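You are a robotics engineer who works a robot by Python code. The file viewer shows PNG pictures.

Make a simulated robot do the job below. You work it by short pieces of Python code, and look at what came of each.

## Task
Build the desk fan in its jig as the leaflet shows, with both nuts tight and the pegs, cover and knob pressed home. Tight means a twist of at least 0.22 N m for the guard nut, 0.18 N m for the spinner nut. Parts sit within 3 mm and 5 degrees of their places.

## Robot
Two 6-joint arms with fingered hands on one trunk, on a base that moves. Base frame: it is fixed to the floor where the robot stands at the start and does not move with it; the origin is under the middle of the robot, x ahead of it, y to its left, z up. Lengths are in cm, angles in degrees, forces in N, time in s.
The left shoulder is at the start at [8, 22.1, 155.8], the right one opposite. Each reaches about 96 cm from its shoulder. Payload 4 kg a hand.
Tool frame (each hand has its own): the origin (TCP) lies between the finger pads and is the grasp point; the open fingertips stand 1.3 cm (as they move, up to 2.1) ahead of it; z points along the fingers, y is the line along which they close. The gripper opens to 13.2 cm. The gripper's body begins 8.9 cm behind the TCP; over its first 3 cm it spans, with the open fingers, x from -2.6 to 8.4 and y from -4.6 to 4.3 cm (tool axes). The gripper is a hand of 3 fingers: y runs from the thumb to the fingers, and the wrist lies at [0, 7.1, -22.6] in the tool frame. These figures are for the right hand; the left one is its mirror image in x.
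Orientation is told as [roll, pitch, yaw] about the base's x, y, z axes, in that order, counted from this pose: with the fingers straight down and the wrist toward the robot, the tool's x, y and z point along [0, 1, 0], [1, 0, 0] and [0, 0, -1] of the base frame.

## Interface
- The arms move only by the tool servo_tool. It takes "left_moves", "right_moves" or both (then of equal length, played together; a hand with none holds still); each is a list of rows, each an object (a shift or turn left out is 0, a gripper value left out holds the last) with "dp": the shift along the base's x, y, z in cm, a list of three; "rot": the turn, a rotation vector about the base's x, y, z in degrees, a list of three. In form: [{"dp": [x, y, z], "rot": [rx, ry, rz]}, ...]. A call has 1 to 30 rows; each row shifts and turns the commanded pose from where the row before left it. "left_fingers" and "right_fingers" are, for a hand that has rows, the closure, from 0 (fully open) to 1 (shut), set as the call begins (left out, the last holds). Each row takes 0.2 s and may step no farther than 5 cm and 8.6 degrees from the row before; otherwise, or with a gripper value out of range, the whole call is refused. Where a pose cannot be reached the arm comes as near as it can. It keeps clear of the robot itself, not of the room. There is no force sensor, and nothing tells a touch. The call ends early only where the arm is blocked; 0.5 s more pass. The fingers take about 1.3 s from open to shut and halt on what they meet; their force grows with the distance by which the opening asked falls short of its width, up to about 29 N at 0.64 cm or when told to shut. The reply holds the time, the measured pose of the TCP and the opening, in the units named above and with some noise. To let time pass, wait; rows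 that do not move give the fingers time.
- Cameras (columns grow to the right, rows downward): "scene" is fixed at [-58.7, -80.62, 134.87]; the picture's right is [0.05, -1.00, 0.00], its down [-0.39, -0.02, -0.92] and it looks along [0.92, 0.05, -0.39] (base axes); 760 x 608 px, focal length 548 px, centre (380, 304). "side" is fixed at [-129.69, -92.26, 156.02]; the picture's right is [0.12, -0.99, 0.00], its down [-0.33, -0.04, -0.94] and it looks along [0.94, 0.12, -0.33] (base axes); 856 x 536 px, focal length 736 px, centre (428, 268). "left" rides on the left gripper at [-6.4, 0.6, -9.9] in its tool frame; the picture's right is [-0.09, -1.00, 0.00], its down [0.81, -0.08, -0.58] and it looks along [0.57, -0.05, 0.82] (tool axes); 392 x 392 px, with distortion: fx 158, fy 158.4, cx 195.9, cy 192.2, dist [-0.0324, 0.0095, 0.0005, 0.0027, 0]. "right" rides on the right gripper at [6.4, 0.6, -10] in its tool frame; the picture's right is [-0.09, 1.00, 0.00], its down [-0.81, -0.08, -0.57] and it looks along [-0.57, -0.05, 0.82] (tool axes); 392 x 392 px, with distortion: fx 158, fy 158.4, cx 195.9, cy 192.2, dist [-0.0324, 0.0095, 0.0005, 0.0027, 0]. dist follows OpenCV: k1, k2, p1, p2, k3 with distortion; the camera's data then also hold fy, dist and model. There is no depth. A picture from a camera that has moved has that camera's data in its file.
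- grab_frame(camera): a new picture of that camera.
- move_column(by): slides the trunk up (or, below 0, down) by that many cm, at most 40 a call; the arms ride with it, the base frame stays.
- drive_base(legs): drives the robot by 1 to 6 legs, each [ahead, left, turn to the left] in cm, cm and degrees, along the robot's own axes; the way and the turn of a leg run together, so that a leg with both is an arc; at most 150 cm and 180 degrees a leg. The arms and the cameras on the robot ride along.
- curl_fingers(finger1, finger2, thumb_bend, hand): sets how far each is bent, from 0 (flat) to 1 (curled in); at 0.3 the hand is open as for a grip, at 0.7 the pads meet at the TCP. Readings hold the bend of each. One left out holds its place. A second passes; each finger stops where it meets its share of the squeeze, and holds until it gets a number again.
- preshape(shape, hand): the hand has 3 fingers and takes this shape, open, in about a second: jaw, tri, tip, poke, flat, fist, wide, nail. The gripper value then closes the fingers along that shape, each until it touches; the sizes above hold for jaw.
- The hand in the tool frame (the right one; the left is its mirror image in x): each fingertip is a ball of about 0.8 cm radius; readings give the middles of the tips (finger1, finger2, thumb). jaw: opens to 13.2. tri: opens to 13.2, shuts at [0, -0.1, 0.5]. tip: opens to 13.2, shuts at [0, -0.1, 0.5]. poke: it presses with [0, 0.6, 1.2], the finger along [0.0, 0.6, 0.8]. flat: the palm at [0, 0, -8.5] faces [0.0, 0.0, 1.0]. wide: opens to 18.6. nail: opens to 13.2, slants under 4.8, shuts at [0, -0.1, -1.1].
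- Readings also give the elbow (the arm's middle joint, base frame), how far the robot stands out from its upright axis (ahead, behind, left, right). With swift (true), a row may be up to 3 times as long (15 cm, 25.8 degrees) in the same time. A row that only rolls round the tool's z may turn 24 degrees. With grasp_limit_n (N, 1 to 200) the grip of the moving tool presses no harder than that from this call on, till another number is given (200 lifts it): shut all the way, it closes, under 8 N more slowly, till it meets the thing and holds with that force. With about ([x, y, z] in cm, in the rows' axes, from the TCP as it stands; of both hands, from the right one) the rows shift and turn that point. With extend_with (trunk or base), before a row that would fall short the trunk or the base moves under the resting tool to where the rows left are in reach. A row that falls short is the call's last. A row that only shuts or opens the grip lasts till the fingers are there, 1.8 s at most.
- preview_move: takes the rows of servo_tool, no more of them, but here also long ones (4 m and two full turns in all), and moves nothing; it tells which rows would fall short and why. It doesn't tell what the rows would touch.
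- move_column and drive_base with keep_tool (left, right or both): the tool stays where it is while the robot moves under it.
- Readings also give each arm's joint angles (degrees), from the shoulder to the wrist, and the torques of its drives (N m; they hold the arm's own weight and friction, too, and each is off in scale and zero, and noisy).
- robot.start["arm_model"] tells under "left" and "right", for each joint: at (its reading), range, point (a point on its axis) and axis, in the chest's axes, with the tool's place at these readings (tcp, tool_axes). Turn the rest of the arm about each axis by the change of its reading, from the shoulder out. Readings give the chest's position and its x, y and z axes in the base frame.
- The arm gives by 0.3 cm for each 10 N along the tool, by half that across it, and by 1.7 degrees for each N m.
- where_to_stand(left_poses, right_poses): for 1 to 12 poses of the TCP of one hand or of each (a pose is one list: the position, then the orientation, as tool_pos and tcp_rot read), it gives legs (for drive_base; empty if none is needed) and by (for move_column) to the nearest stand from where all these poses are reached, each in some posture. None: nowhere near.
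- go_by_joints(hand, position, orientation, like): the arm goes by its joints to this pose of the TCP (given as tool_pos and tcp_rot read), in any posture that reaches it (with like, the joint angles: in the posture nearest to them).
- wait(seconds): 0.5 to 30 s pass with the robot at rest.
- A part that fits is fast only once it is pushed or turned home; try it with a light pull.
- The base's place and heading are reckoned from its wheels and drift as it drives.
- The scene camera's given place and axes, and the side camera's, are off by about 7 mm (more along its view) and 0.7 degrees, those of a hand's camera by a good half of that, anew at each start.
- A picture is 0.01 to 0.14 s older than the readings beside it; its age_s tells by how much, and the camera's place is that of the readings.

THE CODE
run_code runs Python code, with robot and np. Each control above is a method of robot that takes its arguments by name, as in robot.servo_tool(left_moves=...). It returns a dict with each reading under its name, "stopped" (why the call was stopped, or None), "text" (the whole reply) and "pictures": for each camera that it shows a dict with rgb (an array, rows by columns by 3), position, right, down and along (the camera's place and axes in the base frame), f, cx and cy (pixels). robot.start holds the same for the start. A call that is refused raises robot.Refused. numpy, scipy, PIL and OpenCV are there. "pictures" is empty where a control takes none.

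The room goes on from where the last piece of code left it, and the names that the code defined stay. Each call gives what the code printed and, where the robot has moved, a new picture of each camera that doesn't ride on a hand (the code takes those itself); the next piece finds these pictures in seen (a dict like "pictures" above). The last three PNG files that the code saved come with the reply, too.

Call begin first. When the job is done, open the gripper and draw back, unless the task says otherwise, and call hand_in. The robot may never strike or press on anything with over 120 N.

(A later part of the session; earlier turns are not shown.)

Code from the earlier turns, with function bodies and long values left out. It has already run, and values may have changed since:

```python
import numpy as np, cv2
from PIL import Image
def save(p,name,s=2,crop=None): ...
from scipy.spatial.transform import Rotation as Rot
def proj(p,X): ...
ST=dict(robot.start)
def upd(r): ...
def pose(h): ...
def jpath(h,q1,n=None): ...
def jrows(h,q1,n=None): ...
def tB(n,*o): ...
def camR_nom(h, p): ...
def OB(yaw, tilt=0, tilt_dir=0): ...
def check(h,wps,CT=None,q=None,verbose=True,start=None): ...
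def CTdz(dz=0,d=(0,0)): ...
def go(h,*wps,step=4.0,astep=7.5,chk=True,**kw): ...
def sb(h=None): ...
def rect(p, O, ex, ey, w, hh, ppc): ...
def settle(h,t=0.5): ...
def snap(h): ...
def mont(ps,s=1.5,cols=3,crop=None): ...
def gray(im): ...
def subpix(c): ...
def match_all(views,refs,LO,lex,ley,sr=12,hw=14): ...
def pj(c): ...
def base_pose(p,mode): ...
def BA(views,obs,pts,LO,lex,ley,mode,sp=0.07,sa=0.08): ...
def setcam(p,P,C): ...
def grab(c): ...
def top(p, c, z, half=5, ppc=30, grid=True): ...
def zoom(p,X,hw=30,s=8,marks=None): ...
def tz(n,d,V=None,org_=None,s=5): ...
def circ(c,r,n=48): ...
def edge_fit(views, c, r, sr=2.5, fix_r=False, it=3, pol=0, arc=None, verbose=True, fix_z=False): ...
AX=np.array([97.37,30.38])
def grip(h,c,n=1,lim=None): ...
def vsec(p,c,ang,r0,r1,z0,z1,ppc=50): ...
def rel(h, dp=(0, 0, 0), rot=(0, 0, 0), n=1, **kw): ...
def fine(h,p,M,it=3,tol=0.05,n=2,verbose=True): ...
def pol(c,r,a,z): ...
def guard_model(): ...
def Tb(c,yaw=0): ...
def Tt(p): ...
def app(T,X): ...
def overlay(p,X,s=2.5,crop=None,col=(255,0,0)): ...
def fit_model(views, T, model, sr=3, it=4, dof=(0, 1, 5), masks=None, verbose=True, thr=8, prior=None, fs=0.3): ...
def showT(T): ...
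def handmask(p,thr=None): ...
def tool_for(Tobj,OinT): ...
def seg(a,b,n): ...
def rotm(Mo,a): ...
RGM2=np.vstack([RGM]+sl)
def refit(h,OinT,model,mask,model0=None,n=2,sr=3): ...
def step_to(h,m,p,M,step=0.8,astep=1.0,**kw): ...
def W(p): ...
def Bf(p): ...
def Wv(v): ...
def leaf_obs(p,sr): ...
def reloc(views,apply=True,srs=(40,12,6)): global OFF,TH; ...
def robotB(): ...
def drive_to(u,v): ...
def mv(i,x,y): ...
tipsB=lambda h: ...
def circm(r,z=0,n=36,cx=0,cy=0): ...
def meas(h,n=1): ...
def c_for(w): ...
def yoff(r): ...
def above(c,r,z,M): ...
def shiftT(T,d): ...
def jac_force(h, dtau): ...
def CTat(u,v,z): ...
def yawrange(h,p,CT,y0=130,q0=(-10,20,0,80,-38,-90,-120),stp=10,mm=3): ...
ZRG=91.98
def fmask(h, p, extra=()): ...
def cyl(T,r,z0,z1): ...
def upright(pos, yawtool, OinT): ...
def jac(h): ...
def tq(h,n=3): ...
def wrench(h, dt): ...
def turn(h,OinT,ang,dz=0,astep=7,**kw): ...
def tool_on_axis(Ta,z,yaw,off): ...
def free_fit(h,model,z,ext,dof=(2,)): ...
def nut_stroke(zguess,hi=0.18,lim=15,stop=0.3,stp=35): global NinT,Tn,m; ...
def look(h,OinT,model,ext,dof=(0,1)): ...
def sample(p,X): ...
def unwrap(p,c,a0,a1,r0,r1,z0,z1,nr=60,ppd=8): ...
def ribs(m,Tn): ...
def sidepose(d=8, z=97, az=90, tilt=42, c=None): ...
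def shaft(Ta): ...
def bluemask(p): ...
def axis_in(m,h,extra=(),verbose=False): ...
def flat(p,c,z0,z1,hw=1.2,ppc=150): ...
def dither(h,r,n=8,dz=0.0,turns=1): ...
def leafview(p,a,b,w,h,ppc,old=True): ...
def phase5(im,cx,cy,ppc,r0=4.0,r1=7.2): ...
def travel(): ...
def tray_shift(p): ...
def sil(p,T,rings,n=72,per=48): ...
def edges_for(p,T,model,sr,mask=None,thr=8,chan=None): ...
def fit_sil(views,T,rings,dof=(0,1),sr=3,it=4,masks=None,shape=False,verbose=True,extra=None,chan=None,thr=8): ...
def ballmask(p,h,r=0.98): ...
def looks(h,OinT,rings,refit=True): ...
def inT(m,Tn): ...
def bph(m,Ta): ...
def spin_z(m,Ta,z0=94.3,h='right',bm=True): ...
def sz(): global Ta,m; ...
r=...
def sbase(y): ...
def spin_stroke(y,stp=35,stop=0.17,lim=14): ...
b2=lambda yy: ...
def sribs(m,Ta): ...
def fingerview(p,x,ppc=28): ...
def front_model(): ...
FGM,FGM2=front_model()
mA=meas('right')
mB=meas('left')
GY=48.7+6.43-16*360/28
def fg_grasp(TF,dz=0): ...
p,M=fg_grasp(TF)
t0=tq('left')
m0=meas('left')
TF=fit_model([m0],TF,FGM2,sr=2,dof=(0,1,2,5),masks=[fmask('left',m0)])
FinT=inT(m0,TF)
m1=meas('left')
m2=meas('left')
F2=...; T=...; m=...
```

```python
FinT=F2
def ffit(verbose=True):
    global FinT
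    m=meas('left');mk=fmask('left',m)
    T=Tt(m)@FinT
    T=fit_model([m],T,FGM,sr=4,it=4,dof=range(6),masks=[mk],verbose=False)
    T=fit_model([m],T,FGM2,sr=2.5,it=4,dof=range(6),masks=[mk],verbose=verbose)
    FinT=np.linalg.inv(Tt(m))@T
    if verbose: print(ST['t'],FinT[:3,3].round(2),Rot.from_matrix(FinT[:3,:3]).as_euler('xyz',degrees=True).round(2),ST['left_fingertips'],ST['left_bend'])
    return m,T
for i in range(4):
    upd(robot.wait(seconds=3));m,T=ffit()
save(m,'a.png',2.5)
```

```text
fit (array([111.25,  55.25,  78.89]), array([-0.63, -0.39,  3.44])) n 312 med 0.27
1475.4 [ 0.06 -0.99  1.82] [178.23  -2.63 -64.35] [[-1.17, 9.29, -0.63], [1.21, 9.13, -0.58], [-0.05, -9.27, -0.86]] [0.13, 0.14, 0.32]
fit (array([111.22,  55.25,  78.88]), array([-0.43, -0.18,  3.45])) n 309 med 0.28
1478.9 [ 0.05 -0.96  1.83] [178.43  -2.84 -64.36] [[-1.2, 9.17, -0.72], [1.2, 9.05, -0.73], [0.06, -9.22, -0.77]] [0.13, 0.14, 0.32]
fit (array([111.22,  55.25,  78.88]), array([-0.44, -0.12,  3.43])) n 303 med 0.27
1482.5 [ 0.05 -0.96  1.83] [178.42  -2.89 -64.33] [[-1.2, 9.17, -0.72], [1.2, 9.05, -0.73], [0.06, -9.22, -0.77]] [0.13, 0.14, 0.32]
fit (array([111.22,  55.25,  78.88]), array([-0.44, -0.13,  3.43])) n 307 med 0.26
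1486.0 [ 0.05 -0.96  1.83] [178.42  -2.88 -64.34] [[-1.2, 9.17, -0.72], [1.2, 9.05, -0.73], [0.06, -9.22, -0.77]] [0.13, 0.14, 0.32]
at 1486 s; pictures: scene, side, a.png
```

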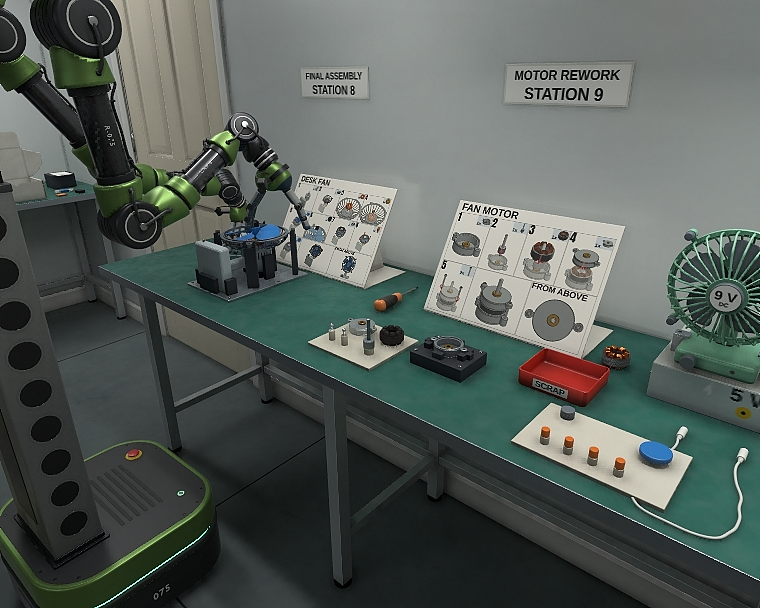

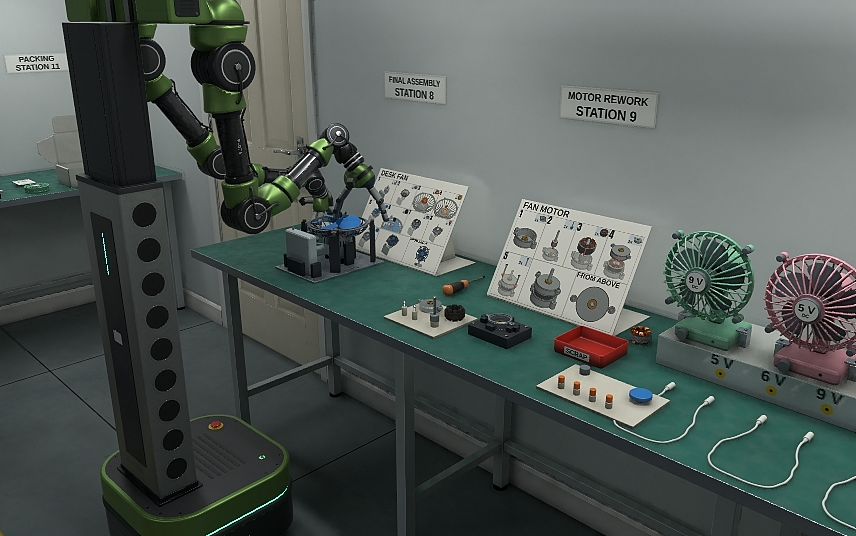

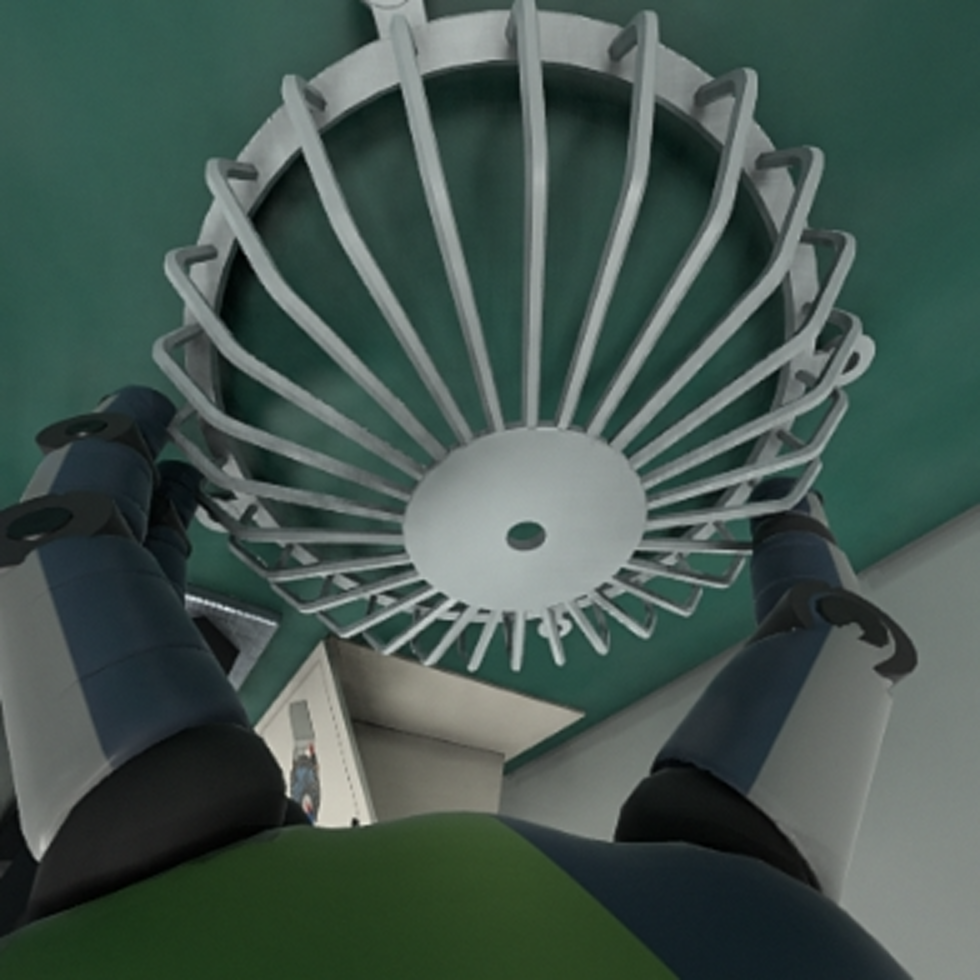

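```python
for z in (98,92.0):
    p,M=tool_for(Tb([*AX,z],-0.95),FinT);print(check('left',[(p,M)],verbose=False),Bf(p))
rel('left',(0,0,4),n=6);m,T=ffit()
save(m,'a.png',1.5)
if abs(FinT[2,3]-1.83)<0.15:
    rel('left',(0,0,15),n=12);m,T=ffit()
    save(m,'b.png',1.5)
```

```text
(np.float64(1.3555723947614955e-10), np.float64(23.160517074696273)) [96.384 29.973 99.767]
(np.float64(3.600506396357607e-11), np.float64(30.370895798154606)) [96.384 29.973 93.767]
fit (array([111.34,  55.43,  82.88]), array([-0.05, -0.5 ,  3.46])) n 314 med 0.3
1488.2 [ 0.04 -1.11  1.85] [178.82  -2.5  -64.43] [[-1.22, 9.04, -0.65], [1.2, 8.99, -0.54], [-0.07, -9.43, -0.91]] [0.15, 0.15, 0.31]
fit (array([111.19,  55.21,  98.  ]), array([-0.55, -0.39,  3.42])) n 283 med 0.35
1491.7 [ 0.07 -0.99  1.89] [178.36  -2.59 -64.38] [[-1.22, 9.04, -0.65], [1.28, 9.09, -0.61], [0.02, -9.31, -0.82]] [0.14, 0.14, 0.32]
at 1492 s; pictures: scene, side, a.png, b.png
```

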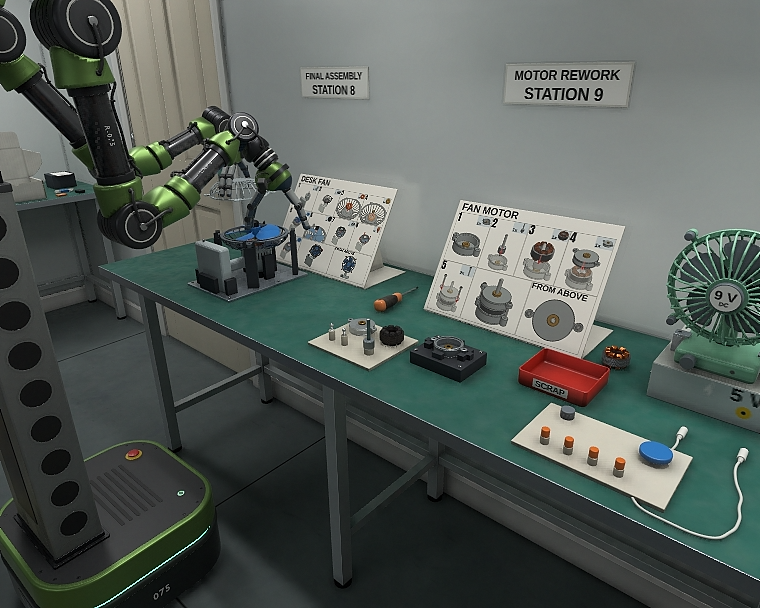

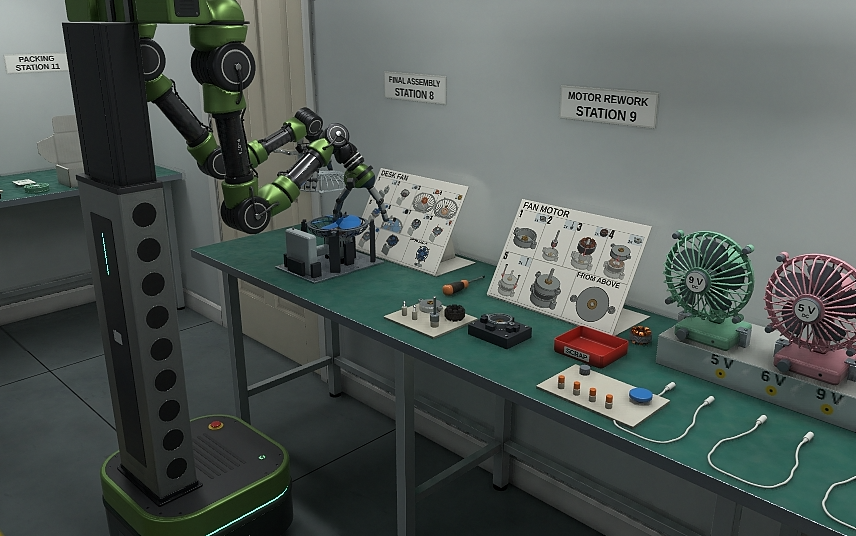

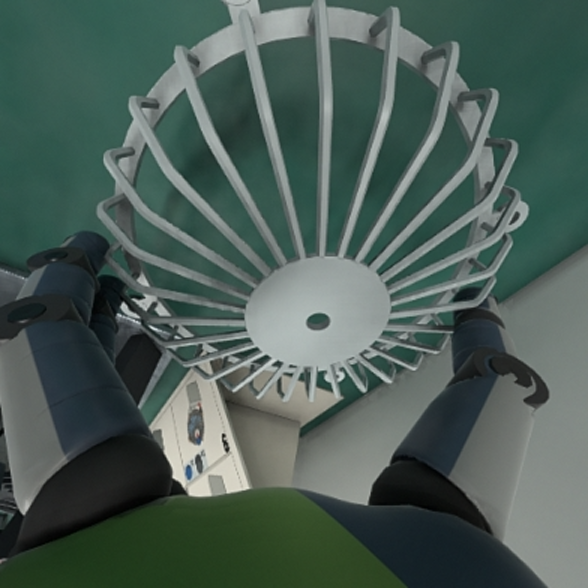

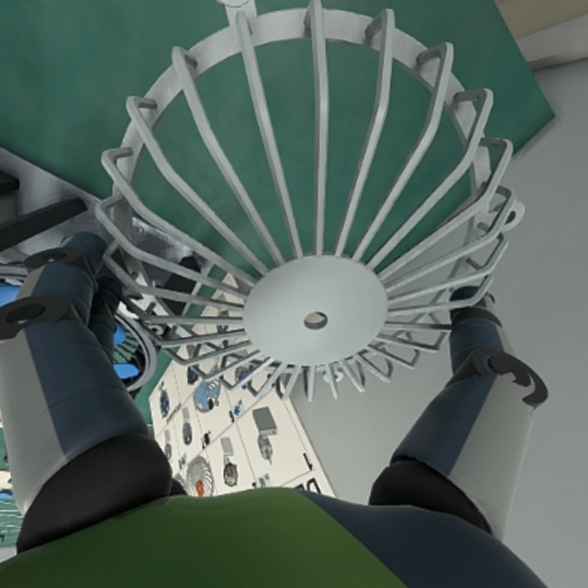

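```python
go('left',tool_for(Tb([100,50,98],1.5),FinT),tool_for(Tb([*AX,97.5],-0.95),FinT),step=1.3,astep=1.5)
m,T=ffit()
Ta=axis_in(m,'left',verbose=True)
save(overlay(m,app(Ta,RGM2[::2]),2.5),'a.png',1)
```

```text
fit (array([97.46, 30.54, 97.27]), array([ 0.33, -0.46, -0.72])) n 300 med 0.28
1498.1 [ 0.08 -1.03  1.97] [178.49  -2.47 -64.51] [[-1.22, 9.04, -0.65], [1.28, 9.09, -0.61], [0.02, -9.22, -0.66]] [0.14, 0.14, 0.32]
fit (array([97.35, 30.24, 91.95]), array([ 0.  ,  0.  , -0.69])) n 126 med 0.3
at 1498 s; pictures: scene, side, a.png
```

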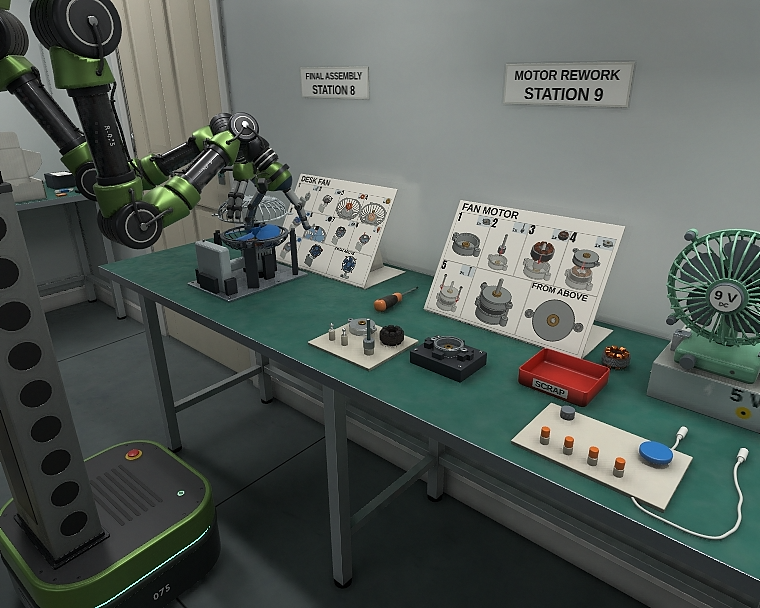

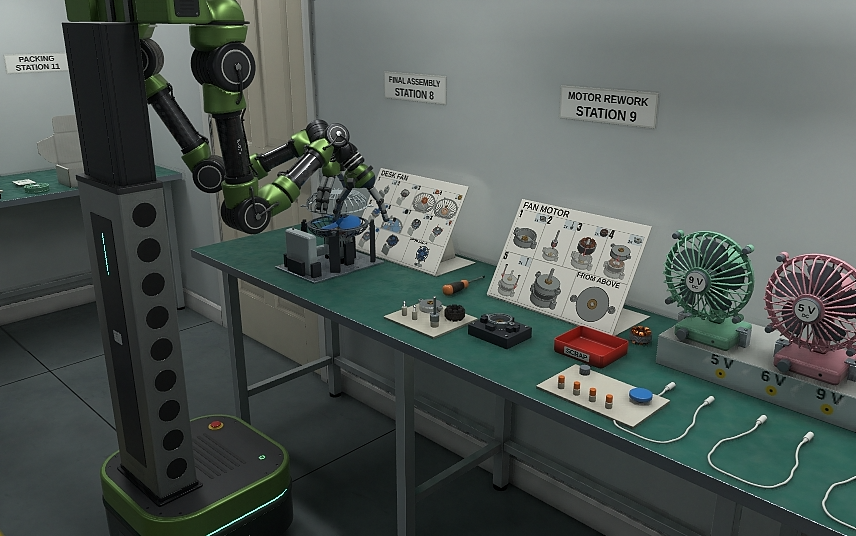

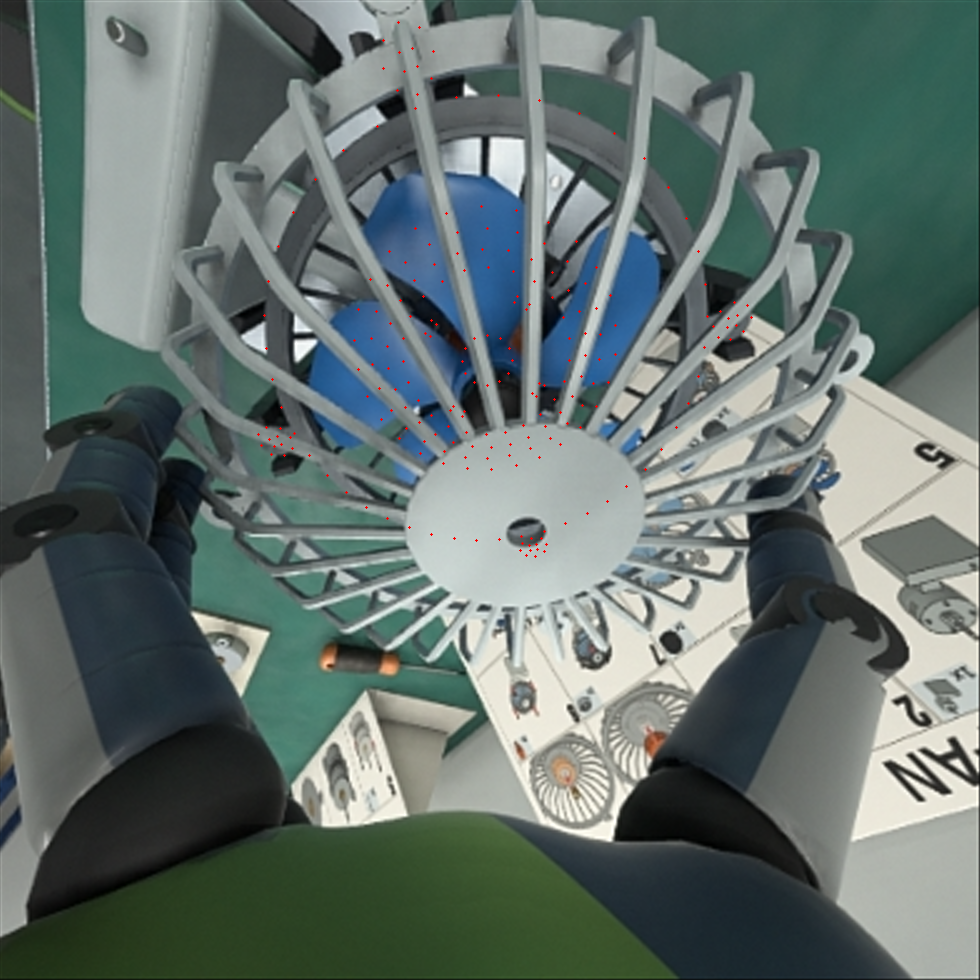

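```python
print(Bf(pose('right')[0]),ST['right_tcp_rot'])
go('right',sidepose(d=20,z=95,az=70,tilt=45))
step_to('left',m,*tool_for(Tb([97.36,30.3,94.2],-0.85),FinT),step=0.8)
m,T=ffit()
r=meas('right')
Tr=fit_model([r],T,FGM2,sr=3,dof=(0,1,2,5),masks=[fmask('right',r)])
Ta=axis_in(r,'right',verbose=True)
save(overlay(r,np.r_[app(Tr,FGM2[::3])],2.5),'a.png',1);save(m,'b.png',2.5)
```

```text
[88.289  7.884 99.827] [0.1, 0.0, 86.0]
NOT MOVED: ik err 0.00 margin -9.5
Traceback (most recent call last):
  File "code96", line 2, in <module>
    go('right',sidepose(d=20,z=95,az=70,tilt=45))
    ~~^^^^^^^^^^^^^^^^^^^^^^^^^^^^^^^^^^^^^^^^^^^
  File "code13", line 6, in go
    if e>0.3 or m<1.0: print('NOT MOVED: ik err %.2f margin %.1f'%(e,m));raise RuntimeError('unreachable')
                                                                         ^^^^^^^^^^^^^^^^^^^^^^^^^^^^^^^^^
RuntimeError: unreachable
at 1498 s; pictures: none, as the robot has not moved
```

```python
for d in (17,20):
  for z in (95,98):
    for az in (40,50,60,70):
        for tilt in (25,35,45):
            e,mg=check('right',[sidepose(d=d,z=z,az=az,tilt=tilt)],verbose=False)
            if mg>3 and e<0.1: print(d,z,az,tilt,round(mg,1),end=' | ')
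print(ST['right_joint angles'])
```

```text
17 95 40 25 15.7 | 17 95 40 35 15.5 | 17 95 40 45 14.2 | 17 95 50 25 18.1 | 17 95 50 35 16.9 | 17 95 50 45 16.4 | 17 95 60 25 19.0 | 17 95 60 35 13.3 | 17 95 60 45 5.2 | 17 95 70 25 4.2 | 17 98 40 25 11.5 | 17 98 40 35 11.2 | 17 98 40 45 11.3 | 17 98 50 25 13.9 | 17 98 50 35 14.3 | 17 98 50 45 13.7 | 17 98 60 25 18.2 | 17 98 60 35 15.4 | 17 98 60 45 8.9 | 17 98 70 25 5.9 | 20 95 40 25 12.9 | 20 95 40 35 13.5 | 20 95 40 45 12.5 | 20 95 50 25 15.9 | 20 95 50 35 15.7 | 20 95 50 45 13.7 | 20 95 60 25 12.8 | 20 95 60 35 6.5 | 20 98 40 25 8.5 | 20 98 40 35 8.8 | 20 98 40 45 9.6 | 20 98 50 25 11.6 | 20 98 50 35 12.6 | 20 98 50 45 12.4 | 20 98 60 25 13.9 | 20 98 60 35 9.1 | [0.7, -1.2, 0.0, 125.2, -32.2, -96.9, -137.1]
at 1498 s; pictures: none, as the robot has not moved
```

```python
go('right',sidepose(d=19,z=96.5,az=55,tilt=38))
m,T=ffit()
step_to('left',m,*tool_for(Tb([97.36,30.3,94.2],-0.85),FinT),step=0.8)
m,T=ffit()
r=meas('right')
Tr=fit_model([r],T,FGM2,sr=3,dof=(0,1,2,5),masks=[fmask('right',r)])
Ta=axis_in(r,'right',verbose=True)
save(overlay(r,np.r_[app(Tr,FGM2[::3])],2.5),'a.png',1);save(m,'b.png',2.5)
```

```text
fit (array([97.46, 30.55, 97.26]), array([ 0.33, -0.45, -0.71])) n 288 med 0.3
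1501.2 [ 0.08 -1.04  1.97] [178.48  -2.48 -64.52] [[-1.22, 9.04, -0.65], [1.28, 9.09, -0.61], [0.02, -9.22, -0.66]] [0.14, 0.14, 0.32]
fit (array([97.43, 30.33, 94.19]), array([ 0.  , -0.05, -0.78])) n 303 med 0.29
1503.0 [ 0.08 -1.04  1.96] [178.41  -2.46 -64.49] [[-1.22, 9.04, -0.65], [1.28, 9.09, -0.61], [0.02, -9.22, -0.66]] [0.14, 0.14, 0.32]
fit (array([97.5 , 30.49, 94.08]), array([ 0.  , -0.05, -0.78])) n 316 med 0.57
fit (array([97.68, 30.73, 92.04]), array([ 0. ,  0. , -4.4])) n 149 med 0.5
at 1504 s; pictures: scene, side, a.png, b.png
```

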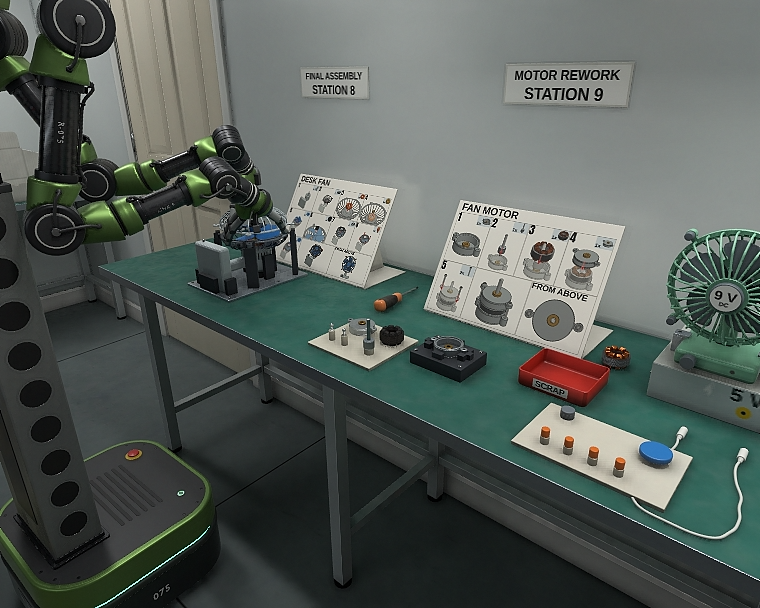

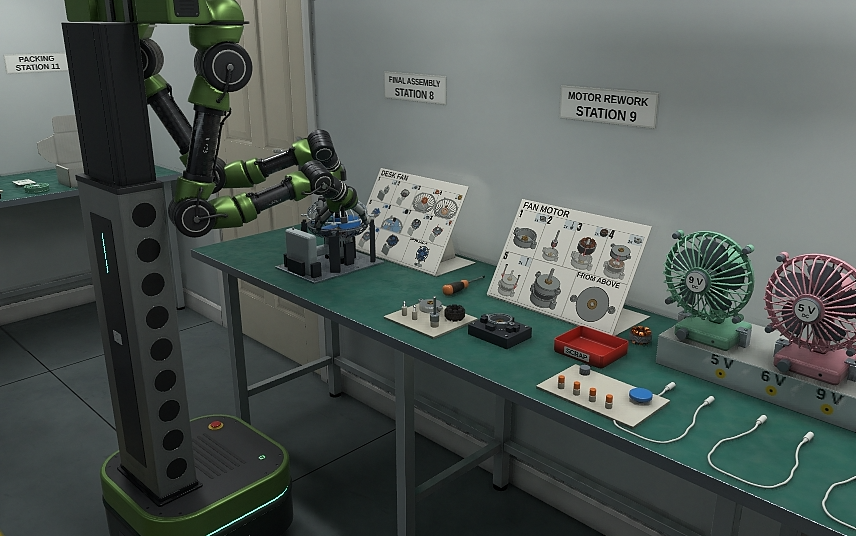

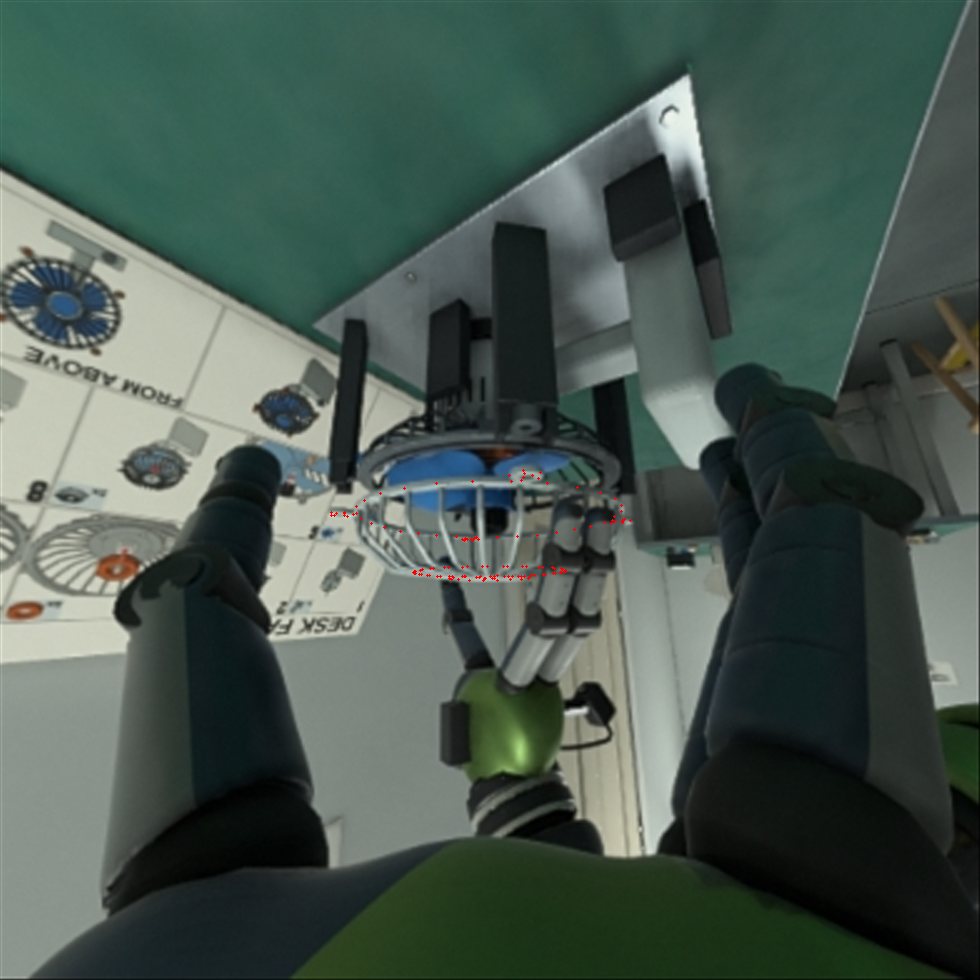

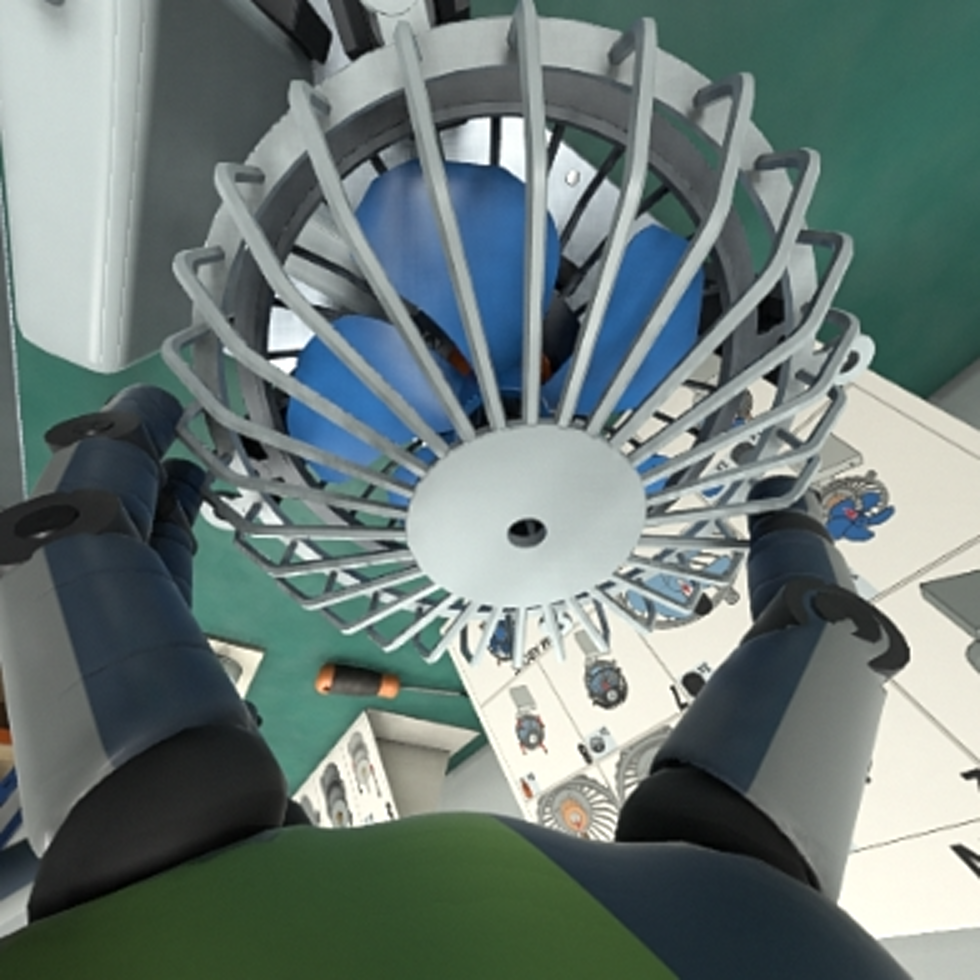

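```python
go('right',sidepose(d=16,z=96.0,az=52,tilt=25))
r=meas('right')
Tr=fit_model([r],T,FGM2,sr=3,dof=(0,1,2,5),masks=[fmask('right',r)])
TA=Tb([*AX,ZRG],-0.95)
print(np.unique(np.c_[np.hypot(RGM2[:,0],RGM2[:,1]),RGM2[:,2]].round(1),axis=0,return_counts=True))
save(overlay(r,np.r_[app(TA,RGM2[np.hypot(RGM2[:,0],RGM2[:,1])>8.5])],5,crop=(110,110,290,270)),'a.png',1)
save(overlay(m,np.r_[app(TA,RGM2[np.hypot(RGM2[:,0],RGM2[:,1])>8.5]),app(TA,circm(8.9,0.3)[:,:3])],3.5,crop=(60,0,360,220)),'b.png',1)
```

```text
fit (array([97.37, 30.19, 94.24]), array([ 0.  , -0.05, -0.96])) n 277 med 0.48
(array([[ 1.3, -3.2],
       [ 3.2, -3.2],
       [ 3.3, -3.2],
       [ 3.5, -3.2],
       [ 3.6, -3.2],
       [ 4.4, -3.3],
       [ 5.2, -3.1],
       [ 6. , -3.1],
       [ 6.8, -3.1],
       [ 9.8,  0. ],
       [ 9.9,  0. ],
       [10.2,  0. ],
       [10.4,  0. ],
       [10.7,  0. ],
       [11. ,  0. ],
       [11.2,  0. ],
       [11.3,  0. ],
       [11.5,  0. ],
       [11.7,  0. ],
       [11.8,  0. ]]), array([24,  8,  8,  8,  8, 48, 56, 56, 56, 83,  7, 12,  8, 20, 16,  8, 12,  8,  8,  4]))
at 1505 s; pictures: scene, side, a.png, b.png
```

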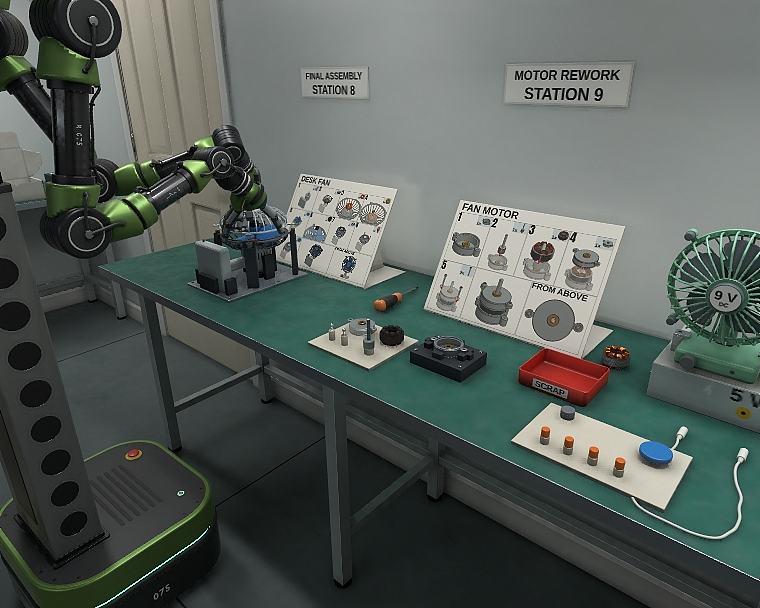

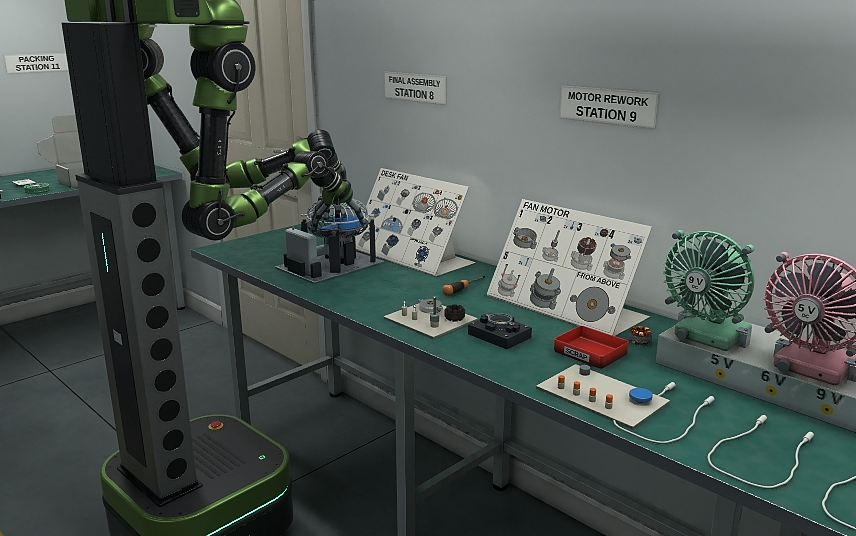

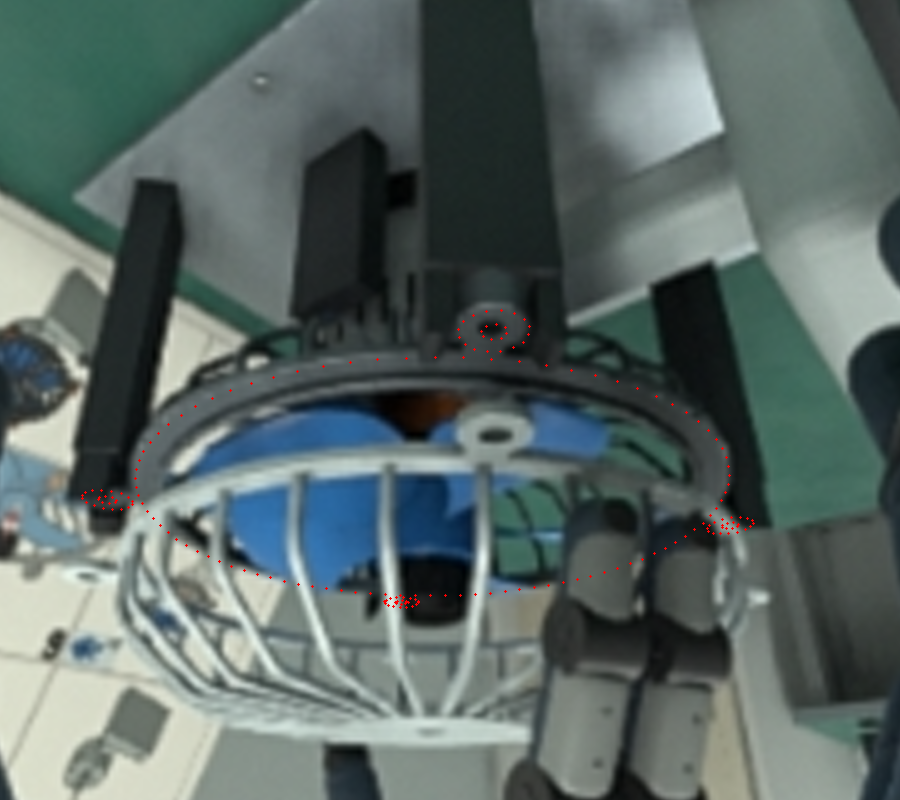

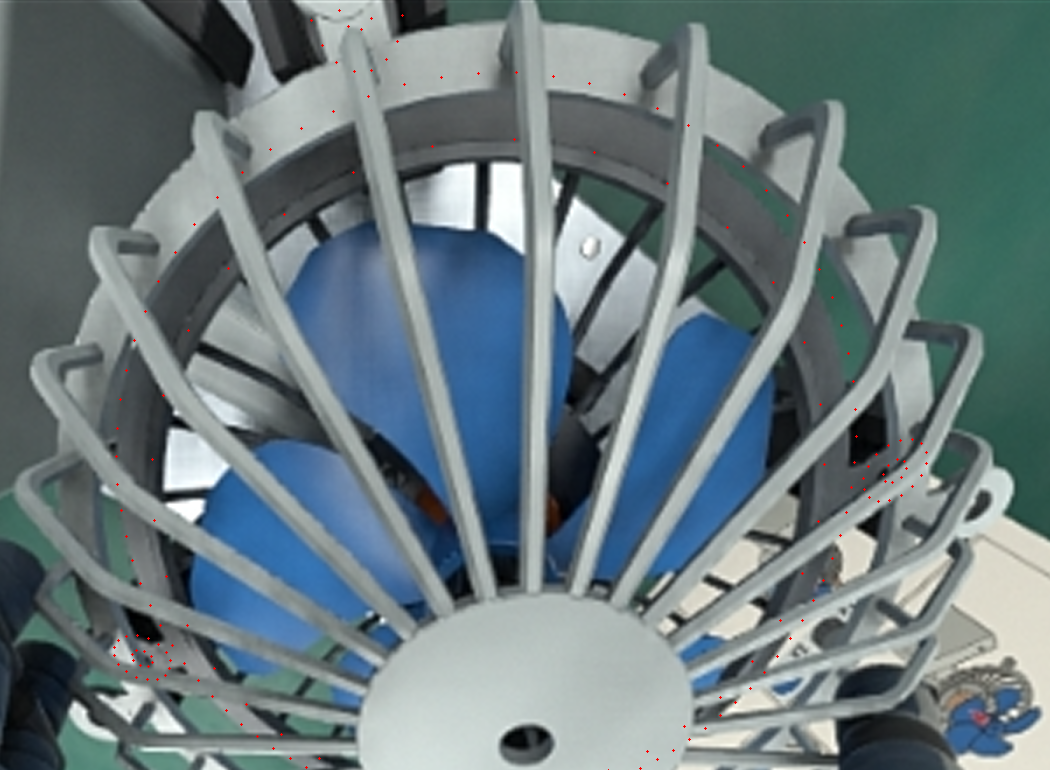

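```python
def rim_edges(m,TA,r0,z0,sr=3):
    g=cv2.GaussianBlur(m['rgb'].astype('f4'),(0,0),0.5);out=[]
    for a in np.radians(np.arange(0,360,1.5)):
        rs=r0+np.arange(-0.7,0.701,0.025);X=app(TA,np.c_[rs*np.cos(a),rs*np.sin(a),np.full(len(rs),z0)]);uv=proj(m,X)
        if uv.min()<2 or uv.max()>388: continue
        I=cv2.remap(g,uv[None,:,0].astype('f4'),uv[None,:,1].astype('f4'),cv2.INTER_CUBIC)[0];out.append((a,rs,I,uv))
    return out
def unwrap(m,TA,z0,r0=7.5,r1=12.2,s=40):
    a=np.radians(np.arange(0,360,0.25));rs=np.arange(r0,r1,1/s);A,R=np.meshgrid(a,rs)
    uv=proj(m,app(TA,np.c_[(R*np.cos(A)).ravel(),(R*np.sin(A)).ravel(),np.full(A.size,z0)])).reshape(*A.shape,2).astype('f4')
    im=cv2.remap(np.ascontiguousarray(m['rgb']),uv[...,0],uv[...,1],cv2.INTER_CUBIC)
    im=np.clip(255*(im/255.)**0.7,0,255).astype('u1')
    for k in range(int(np.ceil(r0)),int(r1)+1): im[int((k-r0)*s),::12]=(255,0,0)
    for k in range(0,360,30): cv2.putText(im,str(k),(k*4,12),0,0.45,(255,255,0),1)
    return im
save(np.vstack([unwrap(m,TA,0),unwrap(m,T,0.35),unwrap(r,TA,0),unwrap(r,Tr,0.35)]),'a.png',1)
```

```text
at 1505 s; pictures: a.png
```

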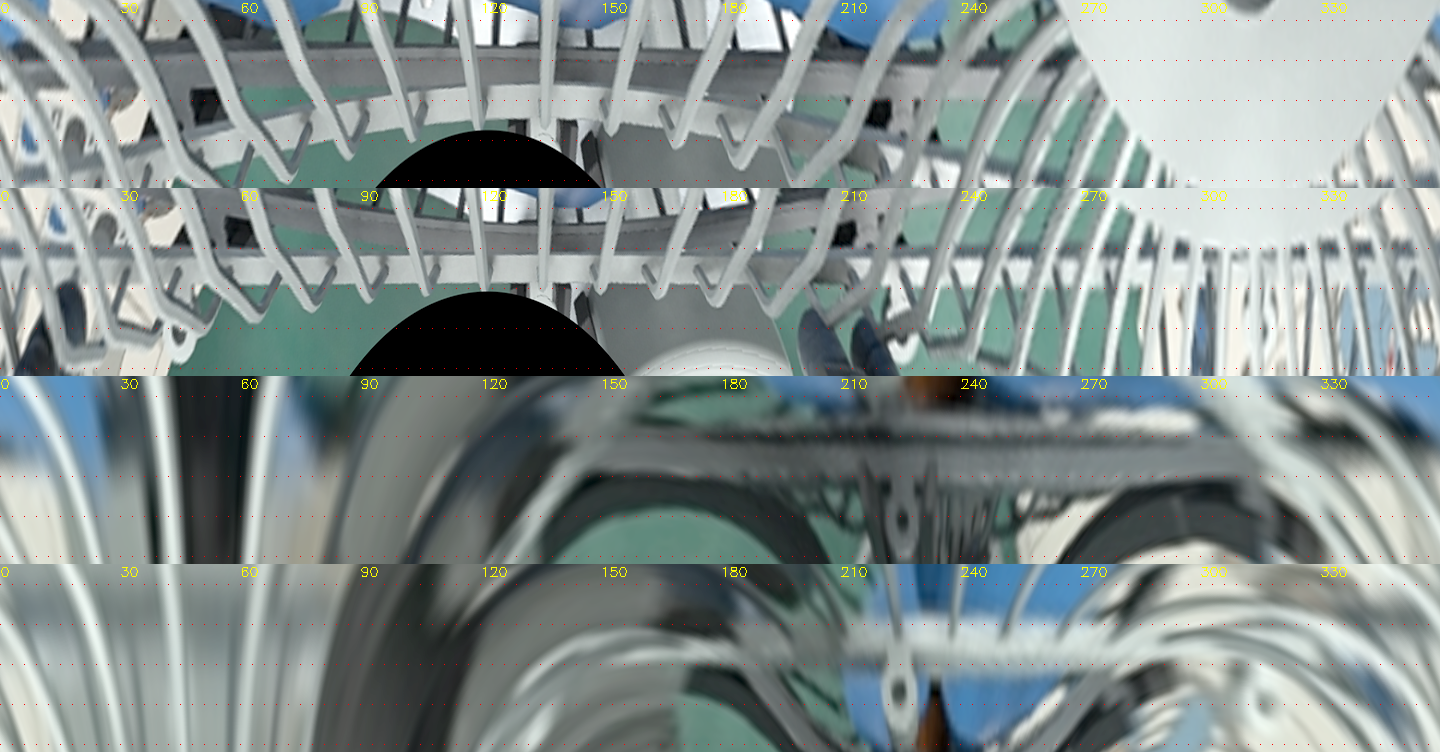

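```python
rel('left',(-0.1,-0.05,-0.8),n=2)
t0=tq('left');m,T=ffit()
rs=[]
for dz in (0.4,0.3,0.25,0.2):
    rel('left',(0,0,-dz));w=wrench('left',tq('left')-t0);m,T=ffit();print('   w',w);rs.append(meas('right'))
    if w[2]>2.5: break
save(mont(rs,4,2,crop=(120,130,280,260)),'a.png',1);save(m,'b.png',2.5)
```

```text
fit (array([97.36, 30.42, 93.41]), array([ 0.09,  0.06, -0.61])) n 306 med 0.31
1508.1 [ 0.08 -1.05  1.99] [178.48  -2.52 -64.6 ] [[-1.27, 9.06, -0.51], [1.28, 9.09, -0.61], [0.02, -9.22, -0.66]] [0.15, 0.14, 0.31]
fit (array([97.48, 30.38, 92.99]), array([ 0.09,  0.02, -0.66])) n 299 med 0.32
1510.8 [ 0.08 -1.05  1.99] [178.49  -2.51 -64.61] [[-1.27, 9.06, -0.51], [1.28, 9.09, -0.61], [0.02, -9.22, -0.66]] [0.15, 0.14, 0.31]
   w [-0.09 -0.34  0.13  0.09]
fit (array([97.37, 30.25, 92.72]), array([ 0.07,  0.04, -0.63])) n 290 med 0.33
1514.0 [ 0.08 -1.05  1.99] [178.5   -2.5  -64.63] [[-1.27, 9.06, -0.51], [1.28, 9.09, -0.61], [0.02, -9.22, -0.66]] [0.15, 0.14, 0.31]
   w [ 0.04 -0.03 -0.33  0.04]
fit (array([97.39, 30.26, 92.52]), array([ 0.09,  0.06, -0.66])) n 294 med 0.28
1517.2 [ 0.08 -1.05  1.99] [178.54  -2.5  -64.58] [[-1.27, 9.06, -0.51], [1.28, 9.09, -0.61], [0.02, -9.22, -0.66]] [0.15, 0.14, 0.31]
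   w [ 0.02 -0.3   0.29  0.01]
fit (array([97.41, 30.32, 92.26]), array([ 0.16,  0.  , -0.64])) n 290 med 0.31
1520.5 [ 0.09 -1.04  2.01] [178.57  -2.44 -64.63] [[-1.18, 9.01, -0.65], [1.28, 9.09, -0.61], [0.02, -9.22, -0.66]] [0.14, 0.15, 0.32]
   w [ 0.4  -0.18 -0.09  0.02]
at 1521 s; pictures: scene, side, a.png, b.png
```

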